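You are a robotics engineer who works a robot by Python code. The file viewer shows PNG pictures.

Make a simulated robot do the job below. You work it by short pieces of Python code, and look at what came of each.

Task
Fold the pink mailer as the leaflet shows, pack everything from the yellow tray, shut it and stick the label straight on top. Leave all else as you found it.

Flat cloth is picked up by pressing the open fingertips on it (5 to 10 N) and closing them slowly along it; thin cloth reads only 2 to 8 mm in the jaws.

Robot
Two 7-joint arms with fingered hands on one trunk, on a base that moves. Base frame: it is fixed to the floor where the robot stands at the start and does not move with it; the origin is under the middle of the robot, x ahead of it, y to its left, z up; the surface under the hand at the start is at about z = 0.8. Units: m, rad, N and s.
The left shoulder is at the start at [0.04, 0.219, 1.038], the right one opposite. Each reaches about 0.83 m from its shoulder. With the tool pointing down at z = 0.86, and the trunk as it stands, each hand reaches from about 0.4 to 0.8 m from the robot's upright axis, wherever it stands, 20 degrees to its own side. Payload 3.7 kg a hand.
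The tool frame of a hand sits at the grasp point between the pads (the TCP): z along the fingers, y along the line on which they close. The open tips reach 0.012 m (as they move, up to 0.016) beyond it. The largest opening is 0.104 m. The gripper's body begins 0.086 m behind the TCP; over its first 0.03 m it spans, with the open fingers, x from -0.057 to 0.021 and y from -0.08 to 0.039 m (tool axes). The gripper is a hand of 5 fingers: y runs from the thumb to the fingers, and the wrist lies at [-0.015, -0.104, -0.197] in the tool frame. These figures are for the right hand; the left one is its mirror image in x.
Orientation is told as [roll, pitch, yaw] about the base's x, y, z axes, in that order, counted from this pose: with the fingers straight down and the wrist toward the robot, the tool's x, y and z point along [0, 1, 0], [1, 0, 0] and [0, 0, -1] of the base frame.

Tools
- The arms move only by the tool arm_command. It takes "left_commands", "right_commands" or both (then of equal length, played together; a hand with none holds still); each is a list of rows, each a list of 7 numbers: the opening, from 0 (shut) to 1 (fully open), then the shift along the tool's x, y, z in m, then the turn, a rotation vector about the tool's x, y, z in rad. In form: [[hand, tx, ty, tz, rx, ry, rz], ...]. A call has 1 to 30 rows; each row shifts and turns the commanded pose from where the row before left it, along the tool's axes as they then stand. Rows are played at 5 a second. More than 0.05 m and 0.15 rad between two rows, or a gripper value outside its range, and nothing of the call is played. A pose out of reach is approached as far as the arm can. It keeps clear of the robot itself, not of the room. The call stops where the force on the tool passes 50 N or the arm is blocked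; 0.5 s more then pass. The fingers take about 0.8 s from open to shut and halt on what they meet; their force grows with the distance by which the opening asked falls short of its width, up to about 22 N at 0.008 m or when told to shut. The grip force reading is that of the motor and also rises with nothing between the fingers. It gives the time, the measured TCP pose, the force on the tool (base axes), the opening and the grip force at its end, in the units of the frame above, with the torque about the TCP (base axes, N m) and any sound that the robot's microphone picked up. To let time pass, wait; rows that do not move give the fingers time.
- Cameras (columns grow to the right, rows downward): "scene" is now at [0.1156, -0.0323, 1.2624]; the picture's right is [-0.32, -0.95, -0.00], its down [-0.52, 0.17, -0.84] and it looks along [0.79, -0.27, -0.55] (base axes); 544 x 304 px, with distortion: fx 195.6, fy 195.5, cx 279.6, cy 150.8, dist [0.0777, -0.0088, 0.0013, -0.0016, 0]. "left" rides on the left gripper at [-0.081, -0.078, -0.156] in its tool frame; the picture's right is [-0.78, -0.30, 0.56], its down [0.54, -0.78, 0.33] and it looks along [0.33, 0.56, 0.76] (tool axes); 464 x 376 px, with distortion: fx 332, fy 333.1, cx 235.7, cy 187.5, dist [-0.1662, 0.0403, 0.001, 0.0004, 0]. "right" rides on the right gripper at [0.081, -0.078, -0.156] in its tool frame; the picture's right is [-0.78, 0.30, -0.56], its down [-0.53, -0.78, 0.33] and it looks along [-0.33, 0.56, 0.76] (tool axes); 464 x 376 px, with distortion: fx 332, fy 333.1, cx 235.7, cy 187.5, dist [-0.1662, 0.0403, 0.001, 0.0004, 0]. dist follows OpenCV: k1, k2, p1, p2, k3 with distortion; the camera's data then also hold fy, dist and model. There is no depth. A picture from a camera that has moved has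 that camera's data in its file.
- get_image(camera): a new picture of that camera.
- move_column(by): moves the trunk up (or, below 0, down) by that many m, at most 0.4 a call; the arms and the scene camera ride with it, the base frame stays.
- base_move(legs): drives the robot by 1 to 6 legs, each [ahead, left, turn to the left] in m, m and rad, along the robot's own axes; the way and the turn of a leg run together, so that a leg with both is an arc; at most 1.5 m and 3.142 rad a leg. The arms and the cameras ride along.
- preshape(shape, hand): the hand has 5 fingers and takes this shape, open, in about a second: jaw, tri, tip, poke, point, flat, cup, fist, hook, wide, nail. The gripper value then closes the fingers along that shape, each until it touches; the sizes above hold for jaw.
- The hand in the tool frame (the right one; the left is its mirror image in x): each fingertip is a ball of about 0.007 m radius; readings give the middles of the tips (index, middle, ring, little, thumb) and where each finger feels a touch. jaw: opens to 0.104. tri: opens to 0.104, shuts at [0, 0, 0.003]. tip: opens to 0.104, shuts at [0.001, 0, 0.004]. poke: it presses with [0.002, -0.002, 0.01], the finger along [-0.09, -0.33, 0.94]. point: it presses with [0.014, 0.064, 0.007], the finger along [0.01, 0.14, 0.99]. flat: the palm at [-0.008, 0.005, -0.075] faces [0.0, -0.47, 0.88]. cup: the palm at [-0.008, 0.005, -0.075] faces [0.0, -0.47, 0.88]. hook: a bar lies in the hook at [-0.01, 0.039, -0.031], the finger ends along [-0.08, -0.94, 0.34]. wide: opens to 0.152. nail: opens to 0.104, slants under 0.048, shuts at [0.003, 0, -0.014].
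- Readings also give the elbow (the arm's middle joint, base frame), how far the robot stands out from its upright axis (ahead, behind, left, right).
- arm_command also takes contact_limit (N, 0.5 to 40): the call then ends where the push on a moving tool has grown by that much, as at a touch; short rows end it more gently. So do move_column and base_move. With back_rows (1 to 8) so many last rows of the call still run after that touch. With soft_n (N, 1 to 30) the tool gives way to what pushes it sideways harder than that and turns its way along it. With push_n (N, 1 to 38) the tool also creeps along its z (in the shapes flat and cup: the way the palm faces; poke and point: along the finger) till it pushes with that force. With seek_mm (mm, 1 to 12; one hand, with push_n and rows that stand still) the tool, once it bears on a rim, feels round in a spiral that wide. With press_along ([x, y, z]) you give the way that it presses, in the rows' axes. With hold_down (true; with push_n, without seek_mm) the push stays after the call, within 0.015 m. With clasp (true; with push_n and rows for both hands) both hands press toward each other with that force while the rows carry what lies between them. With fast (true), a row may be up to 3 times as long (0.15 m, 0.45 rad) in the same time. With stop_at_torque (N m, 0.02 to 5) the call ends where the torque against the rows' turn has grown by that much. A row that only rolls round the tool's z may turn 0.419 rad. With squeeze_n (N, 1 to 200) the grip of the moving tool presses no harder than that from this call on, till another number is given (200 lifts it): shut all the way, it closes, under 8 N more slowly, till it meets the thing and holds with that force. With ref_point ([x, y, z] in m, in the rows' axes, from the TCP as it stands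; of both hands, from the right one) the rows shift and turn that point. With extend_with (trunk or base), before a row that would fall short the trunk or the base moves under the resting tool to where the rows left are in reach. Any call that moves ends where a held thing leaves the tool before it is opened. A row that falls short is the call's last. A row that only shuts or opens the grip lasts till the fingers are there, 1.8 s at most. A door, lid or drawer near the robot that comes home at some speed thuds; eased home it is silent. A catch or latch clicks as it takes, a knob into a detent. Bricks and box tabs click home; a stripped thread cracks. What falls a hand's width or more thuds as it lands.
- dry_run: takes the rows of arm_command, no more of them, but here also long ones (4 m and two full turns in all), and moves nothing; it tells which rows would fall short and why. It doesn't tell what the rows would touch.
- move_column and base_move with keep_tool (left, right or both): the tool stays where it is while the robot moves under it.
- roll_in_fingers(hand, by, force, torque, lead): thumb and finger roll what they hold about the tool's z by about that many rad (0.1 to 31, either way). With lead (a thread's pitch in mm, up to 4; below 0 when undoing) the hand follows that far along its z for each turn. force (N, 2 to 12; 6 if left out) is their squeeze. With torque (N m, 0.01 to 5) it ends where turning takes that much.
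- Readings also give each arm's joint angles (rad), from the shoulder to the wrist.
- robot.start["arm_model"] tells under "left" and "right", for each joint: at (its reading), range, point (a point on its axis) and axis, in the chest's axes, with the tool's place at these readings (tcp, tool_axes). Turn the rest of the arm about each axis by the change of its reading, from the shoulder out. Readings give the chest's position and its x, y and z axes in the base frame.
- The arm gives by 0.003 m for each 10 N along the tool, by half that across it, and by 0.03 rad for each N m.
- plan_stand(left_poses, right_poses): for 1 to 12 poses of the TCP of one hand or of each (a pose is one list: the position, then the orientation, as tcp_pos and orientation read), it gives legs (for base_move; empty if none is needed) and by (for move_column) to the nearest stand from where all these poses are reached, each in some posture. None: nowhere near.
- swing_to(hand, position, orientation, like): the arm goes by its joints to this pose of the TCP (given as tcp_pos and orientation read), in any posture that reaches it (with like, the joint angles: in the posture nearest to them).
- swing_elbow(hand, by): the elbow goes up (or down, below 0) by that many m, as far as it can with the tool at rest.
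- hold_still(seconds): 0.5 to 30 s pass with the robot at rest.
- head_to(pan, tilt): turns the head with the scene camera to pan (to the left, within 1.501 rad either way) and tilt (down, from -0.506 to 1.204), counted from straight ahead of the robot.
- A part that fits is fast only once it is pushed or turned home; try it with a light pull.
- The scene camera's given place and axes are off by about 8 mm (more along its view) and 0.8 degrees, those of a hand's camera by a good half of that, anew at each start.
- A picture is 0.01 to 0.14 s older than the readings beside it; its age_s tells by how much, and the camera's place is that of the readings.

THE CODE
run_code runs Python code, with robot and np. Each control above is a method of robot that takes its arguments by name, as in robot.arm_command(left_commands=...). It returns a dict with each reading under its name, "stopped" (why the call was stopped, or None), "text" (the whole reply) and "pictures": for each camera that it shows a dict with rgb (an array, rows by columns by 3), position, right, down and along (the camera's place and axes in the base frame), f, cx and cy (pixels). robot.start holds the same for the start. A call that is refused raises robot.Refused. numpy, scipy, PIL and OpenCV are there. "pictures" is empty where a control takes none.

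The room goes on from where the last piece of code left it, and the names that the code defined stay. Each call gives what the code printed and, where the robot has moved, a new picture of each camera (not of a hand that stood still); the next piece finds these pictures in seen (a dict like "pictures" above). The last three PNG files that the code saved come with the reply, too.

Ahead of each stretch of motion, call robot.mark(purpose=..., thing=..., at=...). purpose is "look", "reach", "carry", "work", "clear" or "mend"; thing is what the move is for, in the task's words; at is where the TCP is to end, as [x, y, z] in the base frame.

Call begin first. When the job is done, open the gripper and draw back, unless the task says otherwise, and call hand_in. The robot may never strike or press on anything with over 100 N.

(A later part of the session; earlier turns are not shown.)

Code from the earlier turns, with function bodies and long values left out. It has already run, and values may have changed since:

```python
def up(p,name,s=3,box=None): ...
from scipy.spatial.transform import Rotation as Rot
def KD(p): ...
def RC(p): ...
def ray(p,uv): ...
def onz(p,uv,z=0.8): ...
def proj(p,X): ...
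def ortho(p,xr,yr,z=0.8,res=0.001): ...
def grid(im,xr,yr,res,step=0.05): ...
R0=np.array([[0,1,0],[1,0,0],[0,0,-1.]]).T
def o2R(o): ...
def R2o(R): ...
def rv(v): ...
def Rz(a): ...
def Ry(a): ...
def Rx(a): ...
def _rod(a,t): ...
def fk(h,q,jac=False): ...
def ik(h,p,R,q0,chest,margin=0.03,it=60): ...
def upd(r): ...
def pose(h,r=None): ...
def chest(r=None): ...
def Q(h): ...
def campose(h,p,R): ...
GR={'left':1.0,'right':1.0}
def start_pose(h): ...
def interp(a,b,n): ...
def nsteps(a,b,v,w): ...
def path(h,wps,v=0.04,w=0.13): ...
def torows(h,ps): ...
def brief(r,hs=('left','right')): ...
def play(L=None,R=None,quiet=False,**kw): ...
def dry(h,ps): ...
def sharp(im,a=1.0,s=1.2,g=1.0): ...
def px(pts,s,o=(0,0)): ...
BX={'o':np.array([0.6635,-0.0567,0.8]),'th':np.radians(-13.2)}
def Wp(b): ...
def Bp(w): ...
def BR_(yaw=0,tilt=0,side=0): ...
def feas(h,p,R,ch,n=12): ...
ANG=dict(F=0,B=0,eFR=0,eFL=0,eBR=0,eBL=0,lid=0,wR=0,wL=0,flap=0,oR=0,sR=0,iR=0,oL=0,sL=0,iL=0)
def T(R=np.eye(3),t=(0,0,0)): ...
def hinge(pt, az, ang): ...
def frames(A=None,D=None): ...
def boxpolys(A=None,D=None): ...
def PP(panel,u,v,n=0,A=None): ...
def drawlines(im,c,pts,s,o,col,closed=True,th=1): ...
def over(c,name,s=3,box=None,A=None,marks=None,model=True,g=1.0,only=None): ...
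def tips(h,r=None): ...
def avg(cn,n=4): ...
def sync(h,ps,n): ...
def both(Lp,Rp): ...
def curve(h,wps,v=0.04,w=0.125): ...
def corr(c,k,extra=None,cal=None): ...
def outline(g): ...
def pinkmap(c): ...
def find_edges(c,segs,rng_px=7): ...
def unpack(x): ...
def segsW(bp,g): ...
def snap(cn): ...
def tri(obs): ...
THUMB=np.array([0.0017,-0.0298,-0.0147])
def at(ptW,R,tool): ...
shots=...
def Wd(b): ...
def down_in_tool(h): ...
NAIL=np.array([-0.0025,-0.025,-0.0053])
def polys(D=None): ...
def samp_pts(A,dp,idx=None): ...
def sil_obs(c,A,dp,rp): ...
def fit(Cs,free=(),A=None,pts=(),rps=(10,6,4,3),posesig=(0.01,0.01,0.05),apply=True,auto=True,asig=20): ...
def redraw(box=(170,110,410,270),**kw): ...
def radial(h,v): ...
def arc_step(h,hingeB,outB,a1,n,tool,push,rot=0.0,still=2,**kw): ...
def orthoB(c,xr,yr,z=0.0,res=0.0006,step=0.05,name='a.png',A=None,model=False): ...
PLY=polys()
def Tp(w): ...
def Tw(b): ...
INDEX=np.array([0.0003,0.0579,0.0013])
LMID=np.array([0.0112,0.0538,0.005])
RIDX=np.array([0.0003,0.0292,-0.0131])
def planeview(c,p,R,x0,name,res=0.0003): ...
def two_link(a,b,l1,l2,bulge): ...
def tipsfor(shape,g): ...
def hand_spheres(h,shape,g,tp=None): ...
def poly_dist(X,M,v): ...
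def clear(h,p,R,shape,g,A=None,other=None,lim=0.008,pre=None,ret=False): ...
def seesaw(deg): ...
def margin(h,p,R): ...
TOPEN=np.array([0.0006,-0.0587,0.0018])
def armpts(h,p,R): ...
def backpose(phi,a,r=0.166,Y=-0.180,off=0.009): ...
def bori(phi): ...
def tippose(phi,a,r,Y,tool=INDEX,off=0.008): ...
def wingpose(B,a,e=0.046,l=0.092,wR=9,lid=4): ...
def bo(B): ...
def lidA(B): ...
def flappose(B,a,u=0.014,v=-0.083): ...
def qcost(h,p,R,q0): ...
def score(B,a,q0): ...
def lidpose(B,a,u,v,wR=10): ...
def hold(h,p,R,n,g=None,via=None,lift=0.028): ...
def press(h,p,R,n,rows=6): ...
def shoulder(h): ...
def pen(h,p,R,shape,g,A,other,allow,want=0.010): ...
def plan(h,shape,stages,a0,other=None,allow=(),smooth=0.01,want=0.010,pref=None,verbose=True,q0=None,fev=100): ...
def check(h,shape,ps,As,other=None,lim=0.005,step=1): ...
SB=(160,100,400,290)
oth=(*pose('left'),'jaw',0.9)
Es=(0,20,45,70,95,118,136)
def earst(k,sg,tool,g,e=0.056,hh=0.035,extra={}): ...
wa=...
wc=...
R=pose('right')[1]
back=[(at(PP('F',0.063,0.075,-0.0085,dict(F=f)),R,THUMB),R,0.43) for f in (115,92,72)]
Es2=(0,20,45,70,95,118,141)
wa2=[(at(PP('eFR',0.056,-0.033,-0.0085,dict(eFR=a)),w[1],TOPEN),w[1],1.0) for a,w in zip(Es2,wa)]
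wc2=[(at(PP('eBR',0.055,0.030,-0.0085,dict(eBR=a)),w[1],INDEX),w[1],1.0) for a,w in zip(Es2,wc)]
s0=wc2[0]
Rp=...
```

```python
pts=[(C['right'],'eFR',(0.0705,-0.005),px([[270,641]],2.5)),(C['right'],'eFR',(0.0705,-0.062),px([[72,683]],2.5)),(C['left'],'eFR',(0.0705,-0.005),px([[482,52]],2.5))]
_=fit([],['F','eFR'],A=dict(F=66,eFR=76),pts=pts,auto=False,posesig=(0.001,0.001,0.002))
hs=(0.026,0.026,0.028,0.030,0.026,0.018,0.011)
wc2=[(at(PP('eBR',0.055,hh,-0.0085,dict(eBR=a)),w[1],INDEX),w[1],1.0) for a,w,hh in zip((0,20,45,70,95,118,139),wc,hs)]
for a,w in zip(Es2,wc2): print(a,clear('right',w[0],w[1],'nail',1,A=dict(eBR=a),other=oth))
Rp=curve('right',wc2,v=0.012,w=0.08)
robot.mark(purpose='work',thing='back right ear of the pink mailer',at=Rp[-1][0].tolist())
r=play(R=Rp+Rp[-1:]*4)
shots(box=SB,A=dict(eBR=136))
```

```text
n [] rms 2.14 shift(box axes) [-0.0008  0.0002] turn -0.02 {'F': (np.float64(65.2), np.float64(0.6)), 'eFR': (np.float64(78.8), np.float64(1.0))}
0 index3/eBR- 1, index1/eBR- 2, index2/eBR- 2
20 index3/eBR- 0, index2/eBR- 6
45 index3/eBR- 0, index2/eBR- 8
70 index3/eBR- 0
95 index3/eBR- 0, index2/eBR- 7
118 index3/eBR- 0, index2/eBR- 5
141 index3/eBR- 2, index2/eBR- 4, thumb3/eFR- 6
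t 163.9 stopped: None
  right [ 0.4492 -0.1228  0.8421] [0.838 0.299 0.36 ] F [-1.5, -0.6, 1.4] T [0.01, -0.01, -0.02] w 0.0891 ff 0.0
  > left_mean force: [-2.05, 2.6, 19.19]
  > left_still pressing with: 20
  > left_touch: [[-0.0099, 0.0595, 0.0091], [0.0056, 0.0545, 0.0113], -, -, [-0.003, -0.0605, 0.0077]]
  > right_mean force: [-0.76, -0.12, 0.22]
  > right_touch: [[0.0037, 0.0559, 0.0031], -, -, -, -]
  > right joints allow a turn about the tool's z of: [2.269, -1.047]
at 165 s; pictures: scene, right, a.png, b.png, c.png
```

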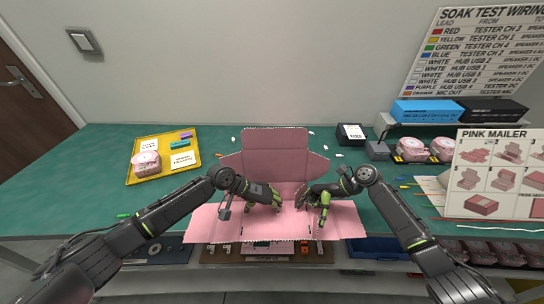

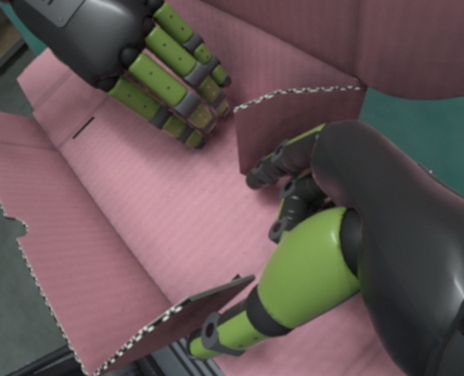

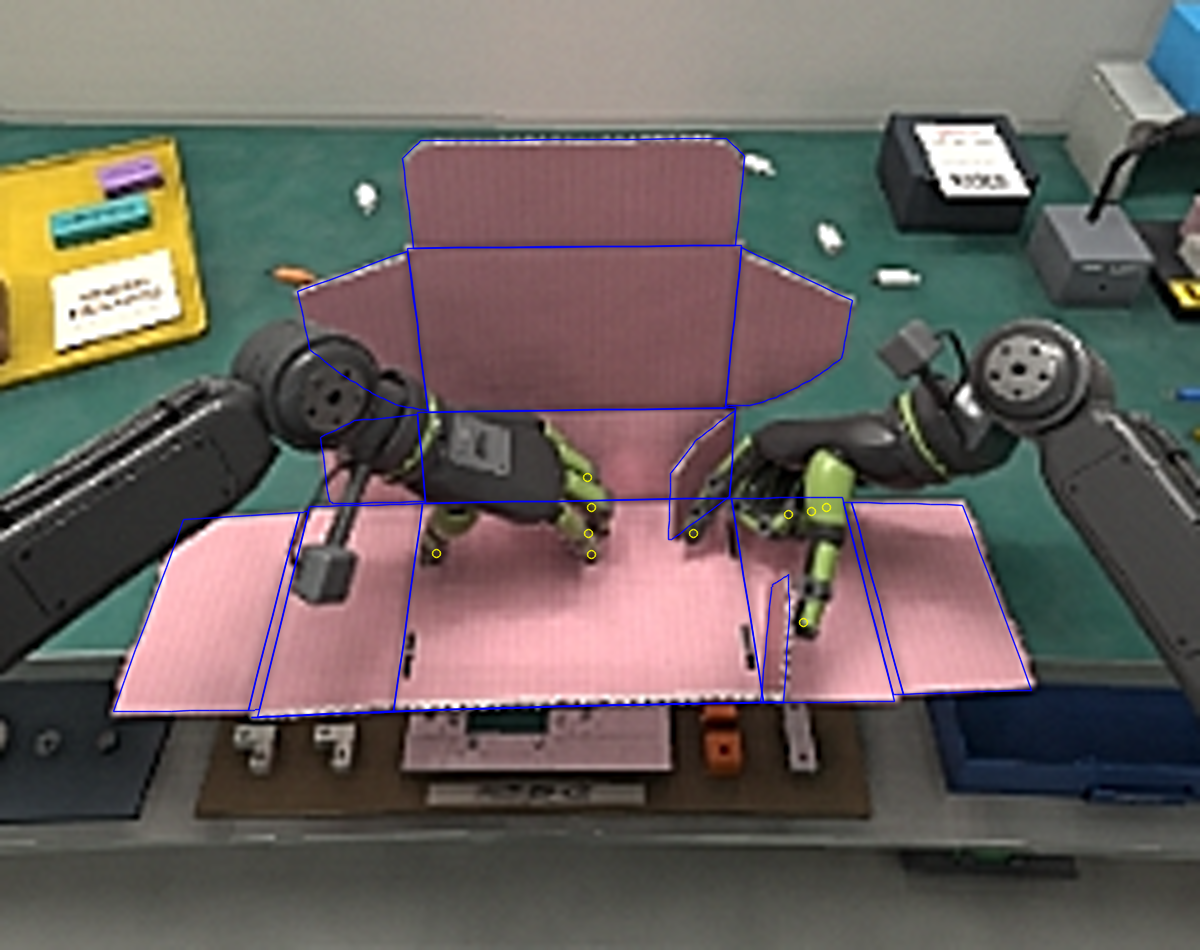

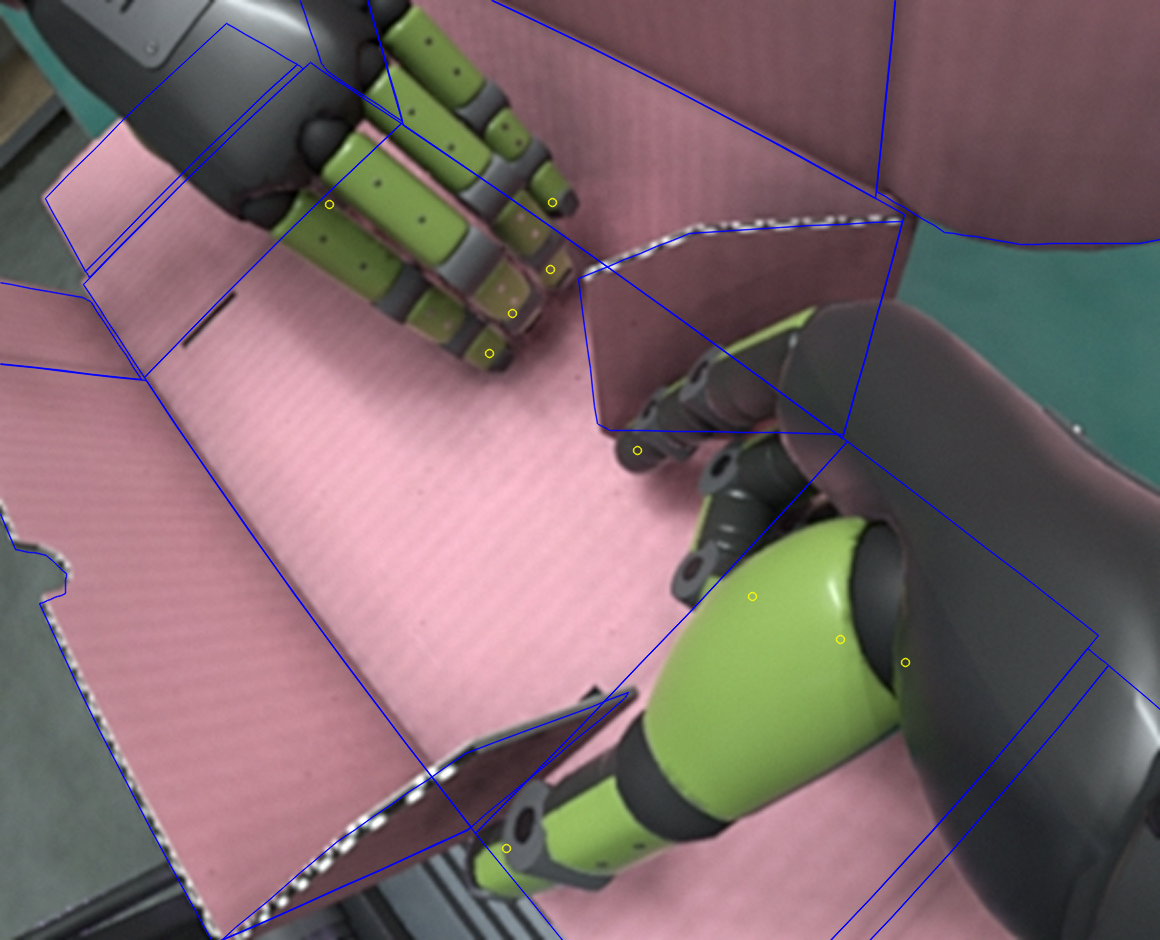

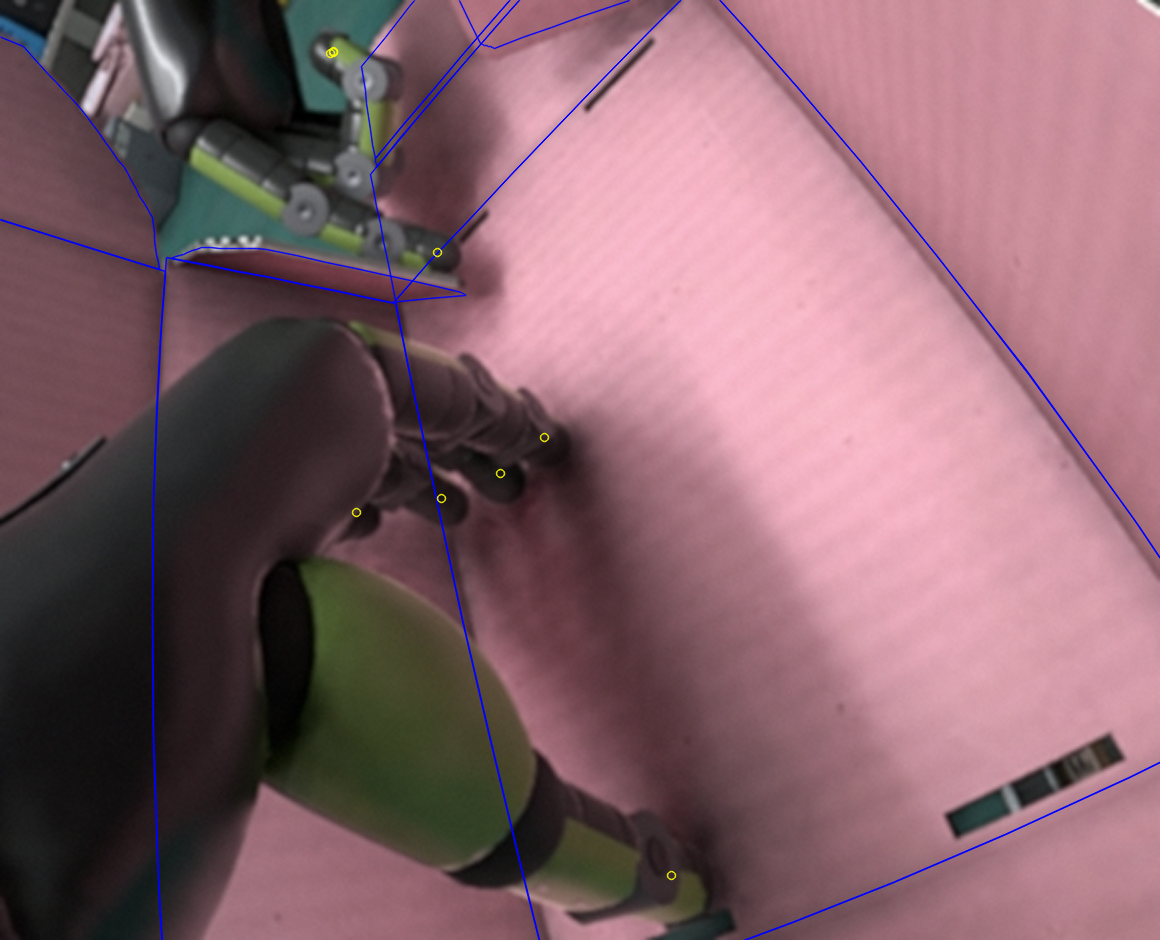

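```python
import inspect,time
print(ANG,BX,GR)
print(pose('left'),pose('right'))
shots()
```

```text
{'F': np.float64(65.24883061362975), 'B': np.float64(74.31644069345207), 'eFR': np.float64(78.75755276893508), 'eFL': 0, 'eBR': 0, 'eBL': 0, 'lid': np.float64(9.226256185945124), 'wR': 13, 'wL': 0, 'flap': 0, 'oR': 0, 'sR': 0, 'iR': 0, 'oL': 0, 'sL': 0, 'iL': 0} {'o': array([ 0.4772, -0.0179,  0.8019]), 'th': np.float64(-0.20872864373540206)} {'left': np.float64(0.9), 'right': np.float64(1.0)}
(array([0.516 , 0.02  , 0.8135]), array([[ 0.9728, -0.1861,  0.1376],
       [-0.1824, -0.9824, -0.0392],
       [ 0.1425,  0.013 , -0.9897]])) (array([ 0.4492, -0.1228,  0.8421]), array([[-0.0307,  0.8944, -0.4463],
       [ 0.7032,  0.3366,  0.6262],
       [ 0.7103, -0.2946, -0.6393]]))
at 167 s; pictures: a.png, b.png, c.png
```

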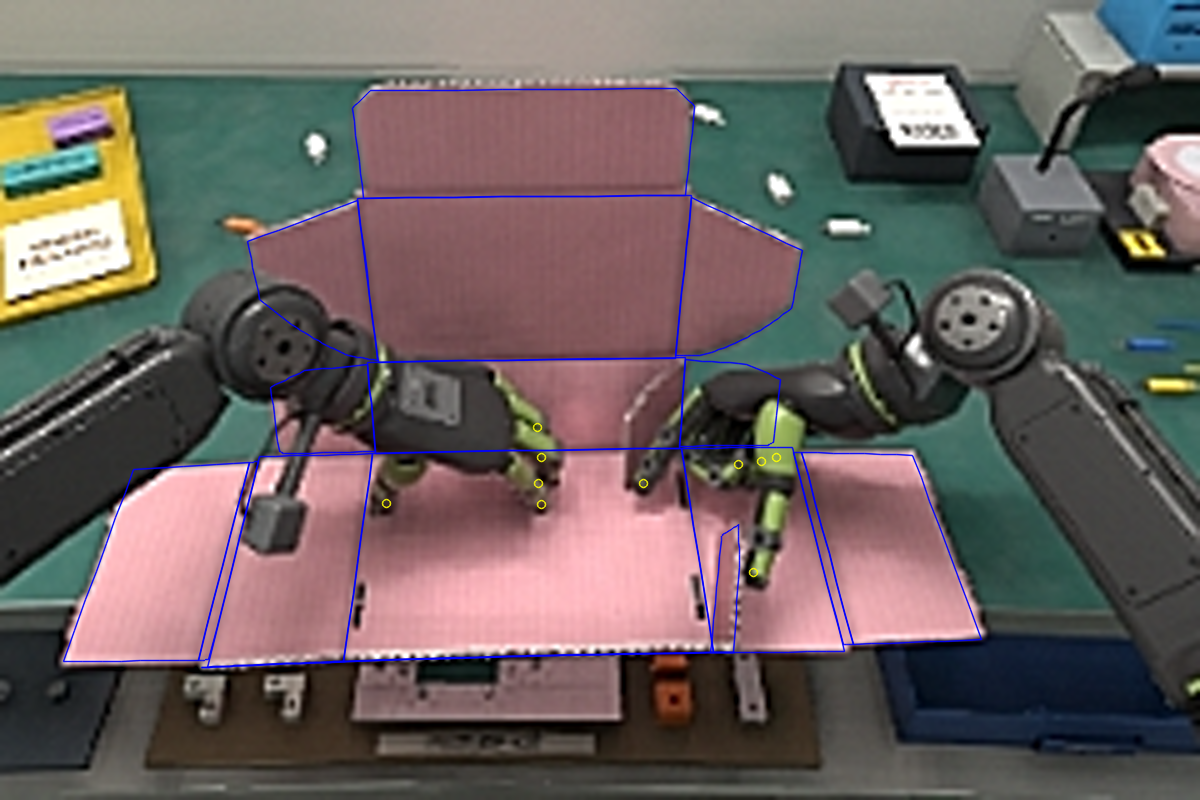

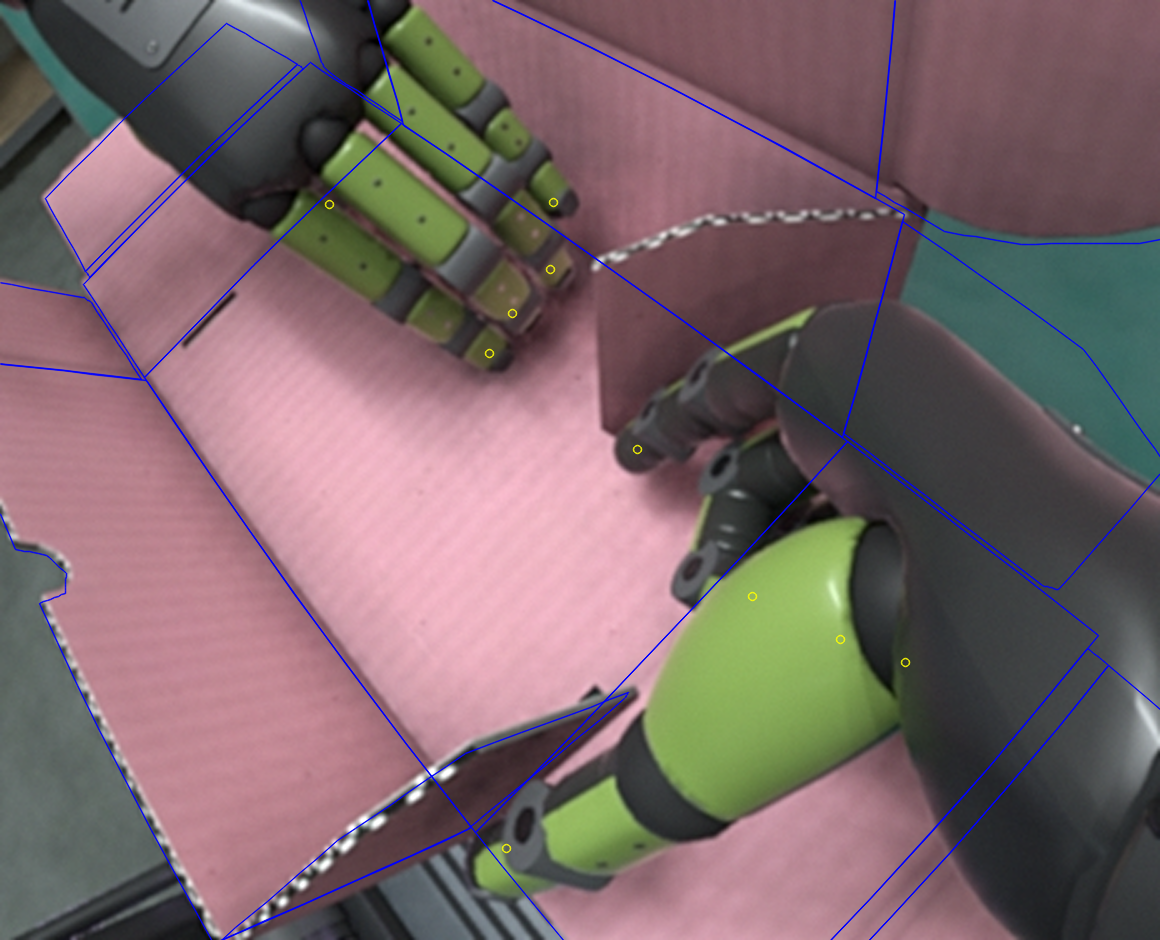

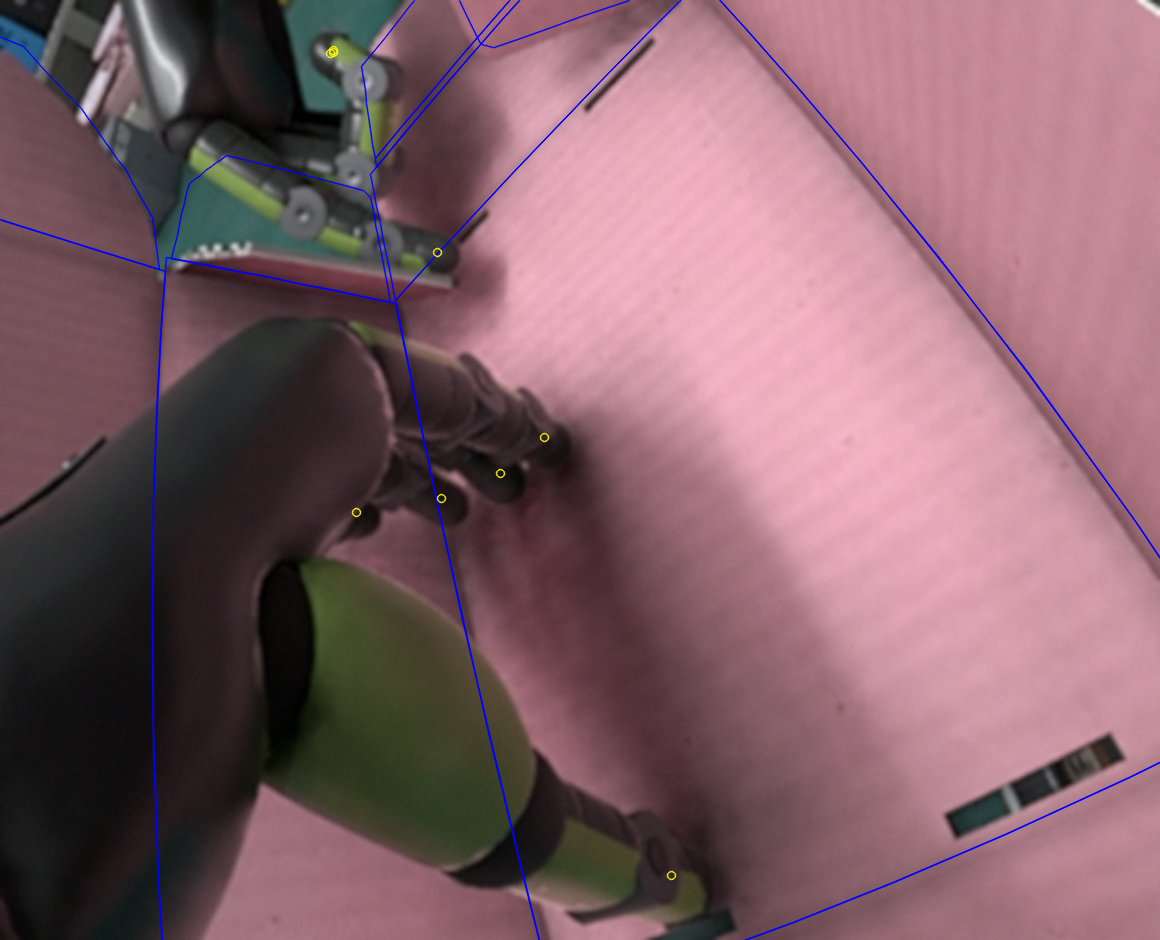

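```python
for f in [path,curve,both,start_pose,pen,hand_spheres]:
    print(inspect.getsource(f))
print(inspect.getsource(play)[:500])
def ori(R):
    M=Rz(-BX['th'])@R@R0.T
    y,t,s=Rot.from_matrix(M).as_euler('ZYX',degrees=True); return np.array([y,-t,s])
for w in wc2: print(Bp(w[0]).round(4),ori(w[1]).round(),w[2:])
print(THUMB,TOPEN,INDEX,NAIL,LMID,RIDX,Es,Es2)
```

```text
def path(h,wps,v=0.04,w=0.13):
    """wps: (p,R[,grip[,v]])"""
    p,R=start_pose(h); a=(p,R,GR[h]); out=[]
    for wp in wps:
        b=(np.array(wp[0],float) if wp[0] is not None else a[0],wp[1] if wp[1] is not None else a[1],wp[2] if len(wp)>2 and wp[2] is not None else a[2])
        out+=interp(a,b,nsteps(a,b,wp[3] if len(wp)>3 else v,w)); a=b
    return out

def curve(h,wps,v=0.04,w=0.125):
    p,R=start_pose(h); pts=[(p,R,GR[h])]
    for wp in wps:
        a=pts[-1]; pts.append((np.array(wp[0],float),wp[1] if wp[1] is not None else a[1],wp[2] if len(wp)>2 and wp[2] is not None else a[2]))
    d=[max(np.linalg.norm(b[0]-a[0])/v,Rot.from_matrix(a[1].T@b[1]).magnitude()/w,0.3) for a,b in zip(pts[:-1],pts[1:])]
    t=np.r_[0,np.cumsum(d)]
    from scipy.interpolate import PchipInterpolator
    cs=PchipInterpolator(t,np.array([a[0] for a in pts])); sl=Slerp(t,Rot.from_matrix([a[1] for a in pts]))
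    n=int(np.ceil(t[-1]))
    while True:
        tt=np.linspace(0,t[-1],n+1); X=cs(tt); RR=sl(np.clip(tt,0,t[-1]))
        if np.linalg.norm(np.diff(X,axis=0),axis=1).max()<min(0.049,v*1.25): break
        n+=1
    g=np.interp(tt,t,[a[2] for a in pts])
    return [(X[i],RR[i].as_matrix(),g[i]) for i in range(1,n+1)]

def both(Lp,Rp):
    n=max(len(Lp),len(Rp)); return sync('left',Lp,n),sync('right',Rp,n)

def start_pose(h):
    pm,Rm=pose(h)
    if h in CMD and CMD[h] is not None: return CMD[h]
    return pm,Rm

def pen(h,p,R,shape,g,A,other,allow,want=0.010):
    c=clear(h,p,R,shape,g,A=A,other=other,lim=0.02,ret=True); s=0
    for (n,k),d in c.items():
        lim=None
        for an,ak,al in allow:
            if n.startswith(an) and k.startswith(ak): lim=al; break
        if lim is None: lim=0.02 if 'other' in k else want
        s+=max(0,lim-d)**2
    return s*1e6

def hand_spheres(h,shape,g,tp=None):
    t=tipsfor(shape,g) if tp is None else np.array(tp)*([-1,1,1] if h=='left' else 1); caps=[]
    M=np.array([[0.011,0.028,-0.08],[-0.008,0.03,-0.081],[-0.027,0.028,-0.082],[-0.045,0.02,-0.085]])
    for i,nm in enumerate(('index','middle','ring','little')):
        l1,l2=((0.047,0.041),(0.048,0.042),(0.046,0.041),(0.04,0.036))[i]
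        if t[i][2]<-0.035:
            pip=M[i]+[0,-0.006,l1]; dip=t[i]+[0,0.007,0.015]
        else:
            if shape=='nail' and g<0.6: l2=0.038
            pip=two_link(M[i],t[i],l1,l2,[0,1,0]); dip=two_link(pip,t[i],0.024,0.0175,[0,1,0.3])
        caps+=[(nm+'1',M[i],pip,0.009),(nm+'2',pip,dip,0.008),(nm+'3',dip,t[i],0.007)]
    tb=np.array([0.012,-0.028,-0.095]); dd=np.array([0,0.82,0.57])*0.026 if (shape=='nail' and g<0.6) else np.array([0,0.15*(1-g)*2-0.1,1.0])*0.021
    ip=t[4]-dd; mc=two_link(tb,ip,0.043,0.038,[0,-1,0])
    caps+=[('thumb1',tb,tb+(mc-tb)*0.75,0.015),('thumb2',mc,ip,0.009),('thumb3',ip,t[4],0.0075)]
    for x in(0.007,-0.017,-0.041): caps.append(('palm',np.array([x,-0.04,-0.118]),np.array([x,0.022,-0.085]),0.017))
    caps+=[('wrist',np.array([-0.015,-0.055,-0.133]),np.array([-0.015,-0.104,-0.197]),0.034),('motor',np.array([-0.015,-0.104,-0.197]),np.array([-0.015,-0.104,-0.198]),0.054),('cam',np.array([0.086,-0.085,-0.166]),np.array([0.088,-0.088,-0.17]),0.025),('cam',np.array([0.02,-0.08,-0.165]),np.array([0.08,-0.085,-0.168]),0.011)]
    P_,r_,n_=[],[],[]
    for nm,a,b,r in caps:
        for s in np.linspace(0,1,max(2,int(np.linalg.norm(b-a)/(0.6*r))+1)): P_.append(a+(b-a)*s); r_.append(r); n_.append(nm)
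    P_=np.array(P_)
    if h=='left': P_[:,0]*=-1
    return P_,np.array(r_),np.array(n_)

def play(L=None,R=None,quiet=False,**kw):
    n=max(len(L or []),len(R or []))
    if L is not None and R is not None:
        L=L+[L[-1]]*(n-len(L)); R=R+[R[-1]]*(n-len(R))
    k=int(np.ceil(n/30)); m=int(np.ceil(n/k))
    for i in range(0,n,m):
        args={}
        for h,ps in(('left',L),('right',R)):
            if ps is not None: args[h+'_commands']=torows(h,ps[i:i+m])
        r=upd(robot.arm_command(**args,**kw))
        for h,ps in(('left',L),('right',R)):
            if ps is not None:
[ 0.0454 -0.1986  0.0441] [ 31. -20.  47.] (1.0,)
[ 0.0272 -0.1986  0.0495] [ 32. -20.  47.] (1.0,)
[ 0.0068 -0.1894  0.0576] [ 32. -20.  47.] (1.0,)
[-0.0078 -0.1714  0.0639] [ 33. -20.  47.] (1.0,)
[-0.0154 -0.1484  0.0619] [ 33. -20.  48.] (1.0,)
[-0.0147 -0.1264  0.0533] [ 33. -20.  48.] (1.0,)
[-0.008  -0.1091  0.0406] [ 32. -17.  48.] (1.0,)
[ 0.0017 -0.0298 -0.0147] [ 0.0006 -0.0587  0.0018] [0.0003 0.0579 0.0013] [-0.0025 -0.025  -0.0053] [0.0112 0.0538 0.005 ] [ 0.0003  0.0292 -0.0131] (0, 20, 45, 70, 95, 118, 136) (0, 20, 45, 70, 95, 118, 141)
at 167 s; pictures: none, as the robot has not moved
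```

```python
ANG['eBR']=78
for k in ('oL','sL','iL','eFL','eBL','wL','flap','F'): print(k,np.round(PLY[k],4).tolist())
for sh in ('jaw','nail'):
    for g in (1,0.75,0.5,0.25,0): 
        try: print(sh,g,np.round(tipsfor(sh,g),4).tolist())
        except Exception as e: print(e)
for yaw,side,g,X,Y in[(88,-8,.7,.02,-.045),(70,-5,.7,.015,-.045),(60,0,.75,.015,-.05),(50,0,.75,.015,-.05)]:
    p=Wp([X,Y,0.012]);R=BR_(yaw,0,side)
    print(yaw,side,g,margin('right',p,R),clear('right',p,R,'nail',g,A={'oL':90,'sL':45,'iL':45},lim=0.025))
```

```text
oL [[0.0, -0.0759], [0.0834, -0.0759], [0.0834, 0.0759], [0.0, 0.0759]]
sL [[0.0, -0.0715], [0.0065, -0.0715], [0.0065, 0.0715], [0.0, 0.0715]]
iL [[0.0, -0.0715], [0.082, -0.0685], [0.082, 0.0685], [0.0, 0.0715]]
eFL [[0.0, 0.002], [0.067, 0.002], [0.0705, 0.005], [0.0705, 0.062], [0.045, 0.0755], [0.0, 0.0795]]
eBL [[0.0, -0.002], [0.067, -0.002], [0.0705, -0.005], [0.0705, -0.062], [0.045, -0.0755], [0.0, -0.0795]]
wL [[0.0, -0.002], [0.02, -0.007], [0.037, -0.019], [0.056, -0.037], [0.074, -0.06], [0.074, -0.109], [0.0, -0.14]]
flap [[0.0, -0.103], [0.065, -0.103], [0.077, -0.091], [0.077, 0.091], [0.065, 0.103], [0.0, 0.103]]
F [[0.0, -0.1145], [0.0813, -0.1145], [0.0813, -0.011], [0.0733, -0.008], [0.0703, 0.0], [0.0733, 0.008], [0.0813, 0.011], [0.0813, 0.1145], [0.0, 0.1145]]
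jaw 1 [[0.006, 0.059, 0.0035], [-0.011, 0.059, 0.0045], [-0.0275, 0.06, 0.0], [-0.0425, 0.061, -0.019], [0.0, -0.06, 0.0025]]
jaw 0.75 [[0.006, 0.046, 0.0035], [-0.011, 0.046, 0.0045], [-0.0275, 0.047, 0.0], [-0.0425, 0.048, -0.0173], [0.0, -0.047, 0.0025]]
jaw 0.5 [[0.006, 0.033, 0.0035], [-0.011, 0.033, 0.0045], [-0.0275, 0.034, 0.0], [-0.0425, 0.035, -0.0155], [0.0, -0.034, 0.0025]]
jaw 0.25 [[0.006, 0.02, 0.0035], [-0.011, 0.02, 0.0045], [-0.0275, 0.021, 0.0], [-0.0425, 0.022, -0.0138], [0.0, -0.021, 0.0025]]
jaw 0 [[0.006, 0.007, 0.0035], [-0.011, 0.007, 0.0045], [-0.0275, 0.008, 0.0], [-0.0425, 0.009, -0.012], [0.0, -0.008, 0.0025]]
nail 1 [[0.0003, 0.058, 0.002], [-0.0094, -0.0044, -0.0463], [-0.0252, -0.0069, -0.0551], [-0.0374, -0.0077, -0.0622], [0.001, -0.058, 0.002]]
nail 0.75 [[0.0003, 0.0452, 0.002], [-0.0094, -0.0044, -0.0463], [-0.0252, -0.0069, -0.0551], [-0.0374, -0.0077, -0.0622], [0.001, -0.0452, 0.002]]
nail 0.5 [[0.0003, 0.0325, -0.0118], [-0.0094, -0.0044, -0.0463], [-0.0252, -0.0069, -0.0551], [-0.0374, -0.0077, -0.0622], [0.001, -0.0325, -0.0118]]
nail 0.25 [[0.0003, 0.0198, -0.014], [-0.0094, -0.0044, -0.0463], [-0.0252, -0.0069, -0.0551], [-0.0374, -0.0077, -0.0622], [0.001, -0.0198, -0.014]]
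nail 0 [[0.0003, 0.007, -0.014], [-0.0094, -0.0044, -0.0463], [-0.0252, -0.0069, -0.0551], [-0.0374, -0.0077, -0.0622], [0.001, -0.007, -0.014]]
88 -8 0.7 0.90 thumb3/base+ 3, index3/base+ 4, thumb3/table 5, index3/table 6, index2/base+ 18, index2/table 20, thumb2/base+ 23, thumb3/oR+ 23, little1/B+ 23, thumb2/table 24, little2/B+ 24
70 -5 0.7 0.92 thumb3/base+ 3, index3/base+ 4, thumb3/table 5, index3/table 6, index2/base+ 18, index2/table 20, thumb2/base+ 23, little1/B+ 23, little2/B+ 24, thumb2/table 25
60 0 0.75 0.91 thumb3/base+ 1, index3/base+ 1, thumb3/table 3, index3/table 3, index2/base+ 17, index2/table 19, little1/B+ 20, thumb2/base+ 20, palm/lid+ 20, little2/B+ 21, thumb3/oR+ 21, thumb2/table 22, palm/B+ 23
50 0 0.75 0.84 thumb3/base+ 1, index3/base+ 1, thumb3/table 3, index3/table 3, index2/base+ 17, index2/table 19, thumb2/base+ 20, palm/lid+ 21, thumb2/table 22, little1/B+ 22, little2/B+ 23, palm/B+ 24
at 167 s; pictures: none, as the robot has not moved
```

```python
pRb=Wp([0.02,-0.045,0.0085]); RRb=BR_(65,0,0); OR=(pRb,RRb,'nail',0.7)
def mir(v): return np.array(v)*[-1,1,1]
def tp(h,shape,g,i): 
    t=np.array(tipsfor(shape,g)[i]); return mir(t) if h=='left' else t
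def est(k,sg,tool,g,hs,Es_=(0,20,45,70,95,118,139),e=0.055,extra={}):
    return [({k:a,**extra},PP(k,e,sg*hh,-0.0085,{k:a,**extra}),tool,g) for a,hh in zip(Es_,hs)]
hs=(0.026,0.026,0.024,0.02,0.016,0.013,0.011)
t0=time.time()
print('front jaw'); wf=plan('left','jaw',est('eFL',1,tp('left','jaw',1,4),1.0,hs),(-10,30,-5),other=OR,allow=[('thumb3','eFL',-0.002),('thumb2','eFL',0.002),('thumb3','base',0.003),('thumb3','oL',0.003),('thumb3','table',0.003)],want=0.008,fev=60)
print(time.time()-t0)
print('back jaw'); wb=plan('left','jaw',est('eBL',-1,tp('left','jaw',1,0),1.0,hs,extra={'eFL':78}),(-33,-20,-47),other=OR,allow=[('index3','eBL',-0.002),('index2','eBL',0.002),('middle','eBL',0.002),('ring','eBL',0.002),('index3','base',0.003),('index3','oL',0.003),('index3','table',0.003)],want=0.008,fev=60)
print(time.time()-t0)
```

```text
front jaw
0 [-10.  43.  -4.] ik 0.000 thumb3/eFL- 0, thumb2/eFL- 2
1 [-10.  43.  -4.] ik 0.000 thumb3/eFL- 0, thumb2/eFL- 3
2 [-10.  43.  -4.] ik 0.000 thumb3/eFL- 0, thumb2/eFL- 3
3 [-11.  43.  -6.] ik 0.000 thumb3/eFL- 0, thumb2/eFL- 4, thumb1/eFL- 8
4 [-13.  42. -10.] ik 0.000 thumb3/eFL- 0, thumb2/eFL- 4, thumb1/eFL- 8
5 [-13.  40. -12.] ik 0.000 thumb3/eFL- 0, thumb2/eFL- 4, thumb1/eFL- 8
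6 [-14.  39. -14.] ik 0.000 thumb3/eFL- 0, thumb2/eFL- 3
4.901581048965454
back jaw
0 [-33. -42. -27.] ik 0.000 index3/eBL- 1, index2/eBL- 4, middle3/eBL- 5, ring3/table 7, index1/eBL- 8, thumb1/wL- 8
1 [-27. -38. -29.] ik 0.000 index3/eBL- 1, index2/eBL- 4
2 [-27. -38. -29.] ik 0.000 index3/eBL- 1, index2/eBL- 5, palm/wL+ 8
3 [-27. -38. -30.] ik 0.000 index3/eBL- 1, index2/eBL- 5
4 [-27. -38. -30.] ik 0.000 index3/eBL- 1, index2/eBL- 4
5 [-24. -34. -28.] ik 0.000 index3/eBL- 1, index2/eBL- 4, ring3/oL+ 8, index1/eBL- 8
6 [-12. -28. -18.] ik 0.000 index3/eBL- 1, index2/eBL- 4, index1/eBL- 8, ring3/base+ 8
9.62036681175232
at 167 s; pictures: none, as the robot has not moved
```

```python
robot.mark(purpose='clear',thing='back-right ear of the pink mailer',at=wc2[3][0].tolist())
r=play(R=path('right',[(w[0],w[1],1.0) for w in (wc2[5],wc2[4],wc2[3])],v=0.03))
shots()
```

```text
t 169.2 stopped: None
  right [ 0.4331 -0.184   0.8643] [0.834 0.352 0.363] F [0.2, -0.1, 0.5] T [-0.01, 0.01, 0.01] w 0.0943 ff 0.1
  > left_still pressing with: 20
  > left_touch: [[-0.0095, 0.0592, 0.0085], [0.0057, 0.0536, 0.0105], -, -, [-0.0024, -0.062, 0.0079]]
  > right joints allow a turn about the tool's z of: [2.269, -1.047]
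at 170 s; pictures: scene, right, a.png, b.png, c.png
```

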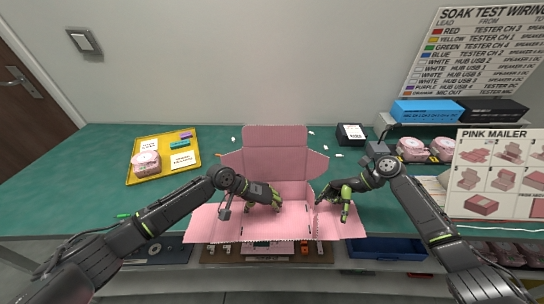

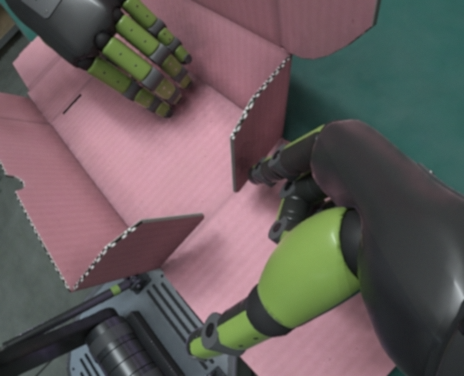

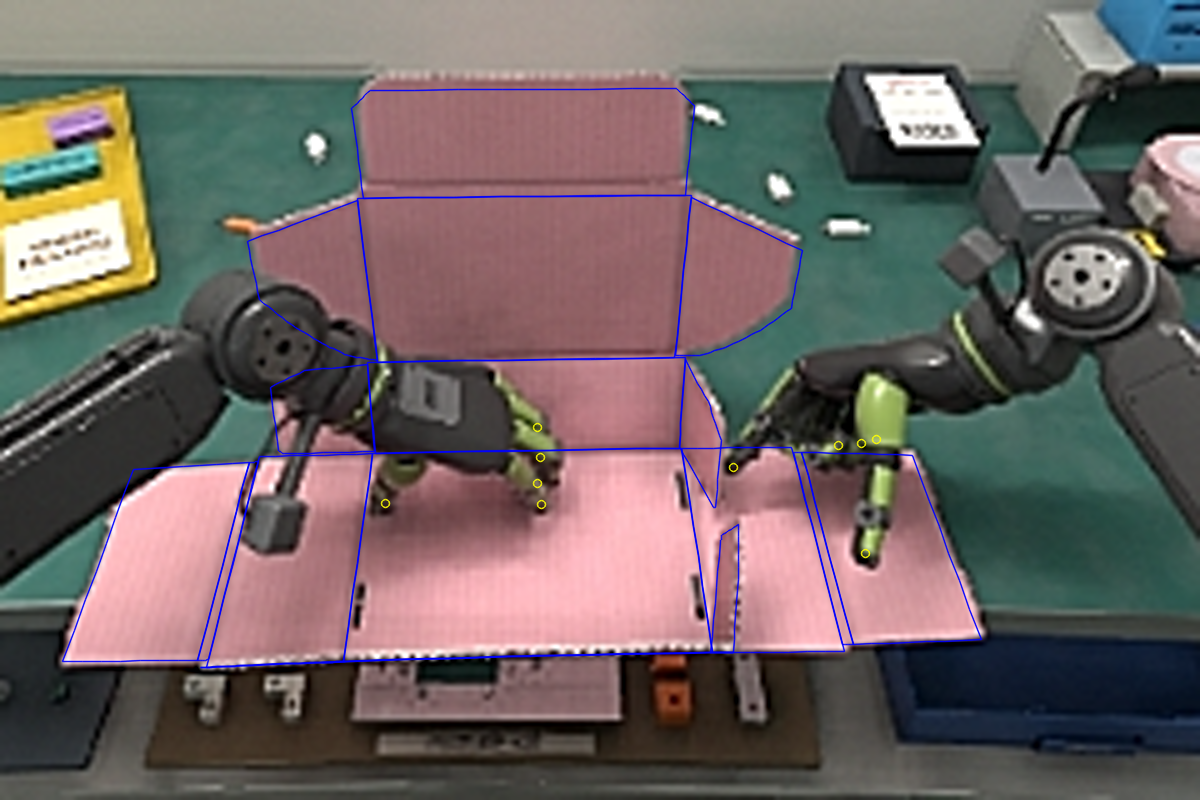

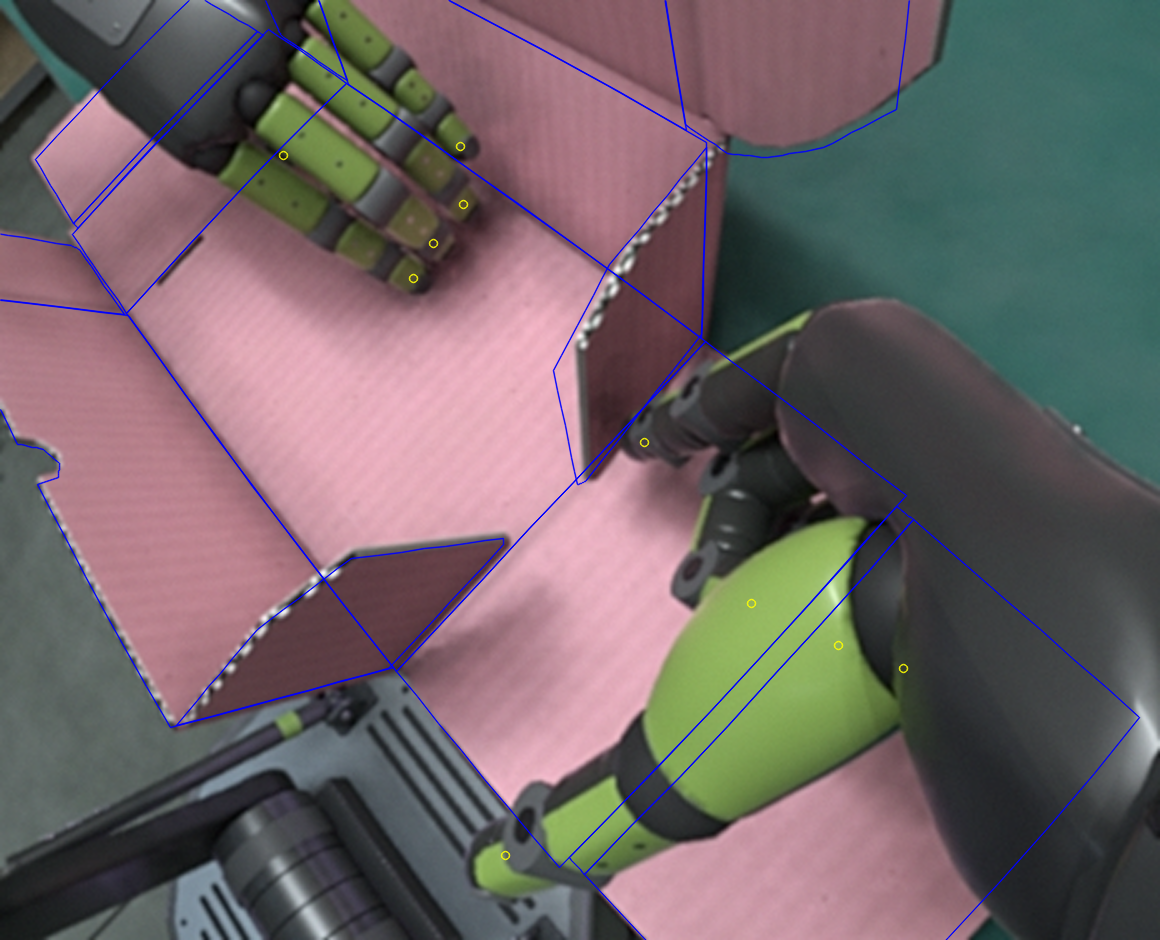

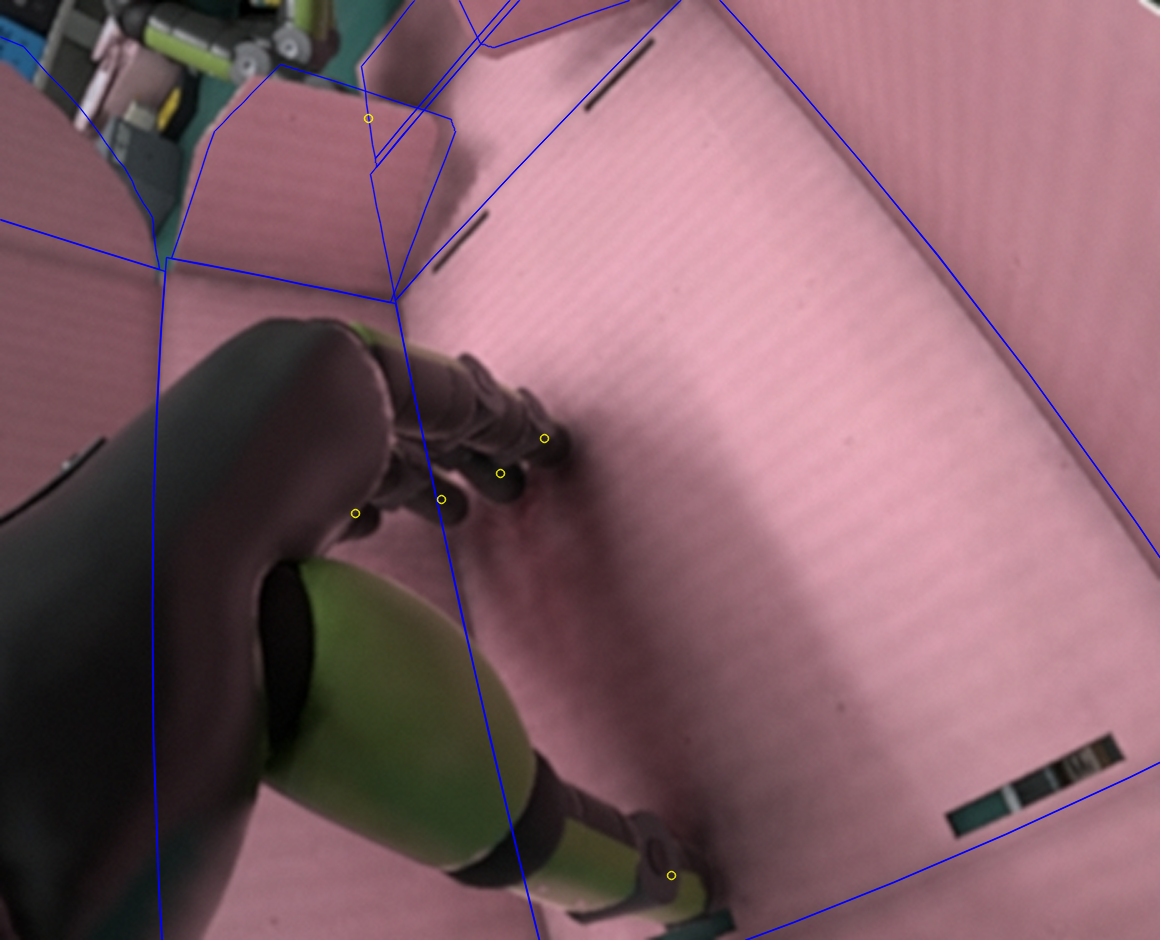

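```python
fit(list(C.values()),['B','lid','eBR','wR'],posesig=(0.002,0.002,0.01),asig=8)
redraw(box=SB)
print(ANG)
```

```text
n [106, 22, 9] rms 0.89 shift(box axes) [ 0.0013 -0.0005] turn -0.20 {'B': (np.float64(69.1), np.float64(0.8)), 'lid': (np.float64(11.7), np.float64(1.0)), 'eBR': (np.float64(74.6), np.float64(1.7)), 'wR': (np.float64(15.0), np.float64(0.9))}
{'F': np.float64(65.24883061362975), 'B': np.float64(69.14628929100442), 'eFR': np.float64(78.75755276893508), 'eFL': 0, 'eBR': np.float64(74.63159093176745), 'eBL': 0, 'lid': np.float64(11.659572663233712), 'wR': np.float64(14.95116249097281), 'wL': 0, 'flap': 0, 'oR': 0, 'sR': 0, 'iR': 0, 'oL': 0, 'sL': 0, 'iL': 0}
at 170 s; pictures: a.png, b.png, c.png
```

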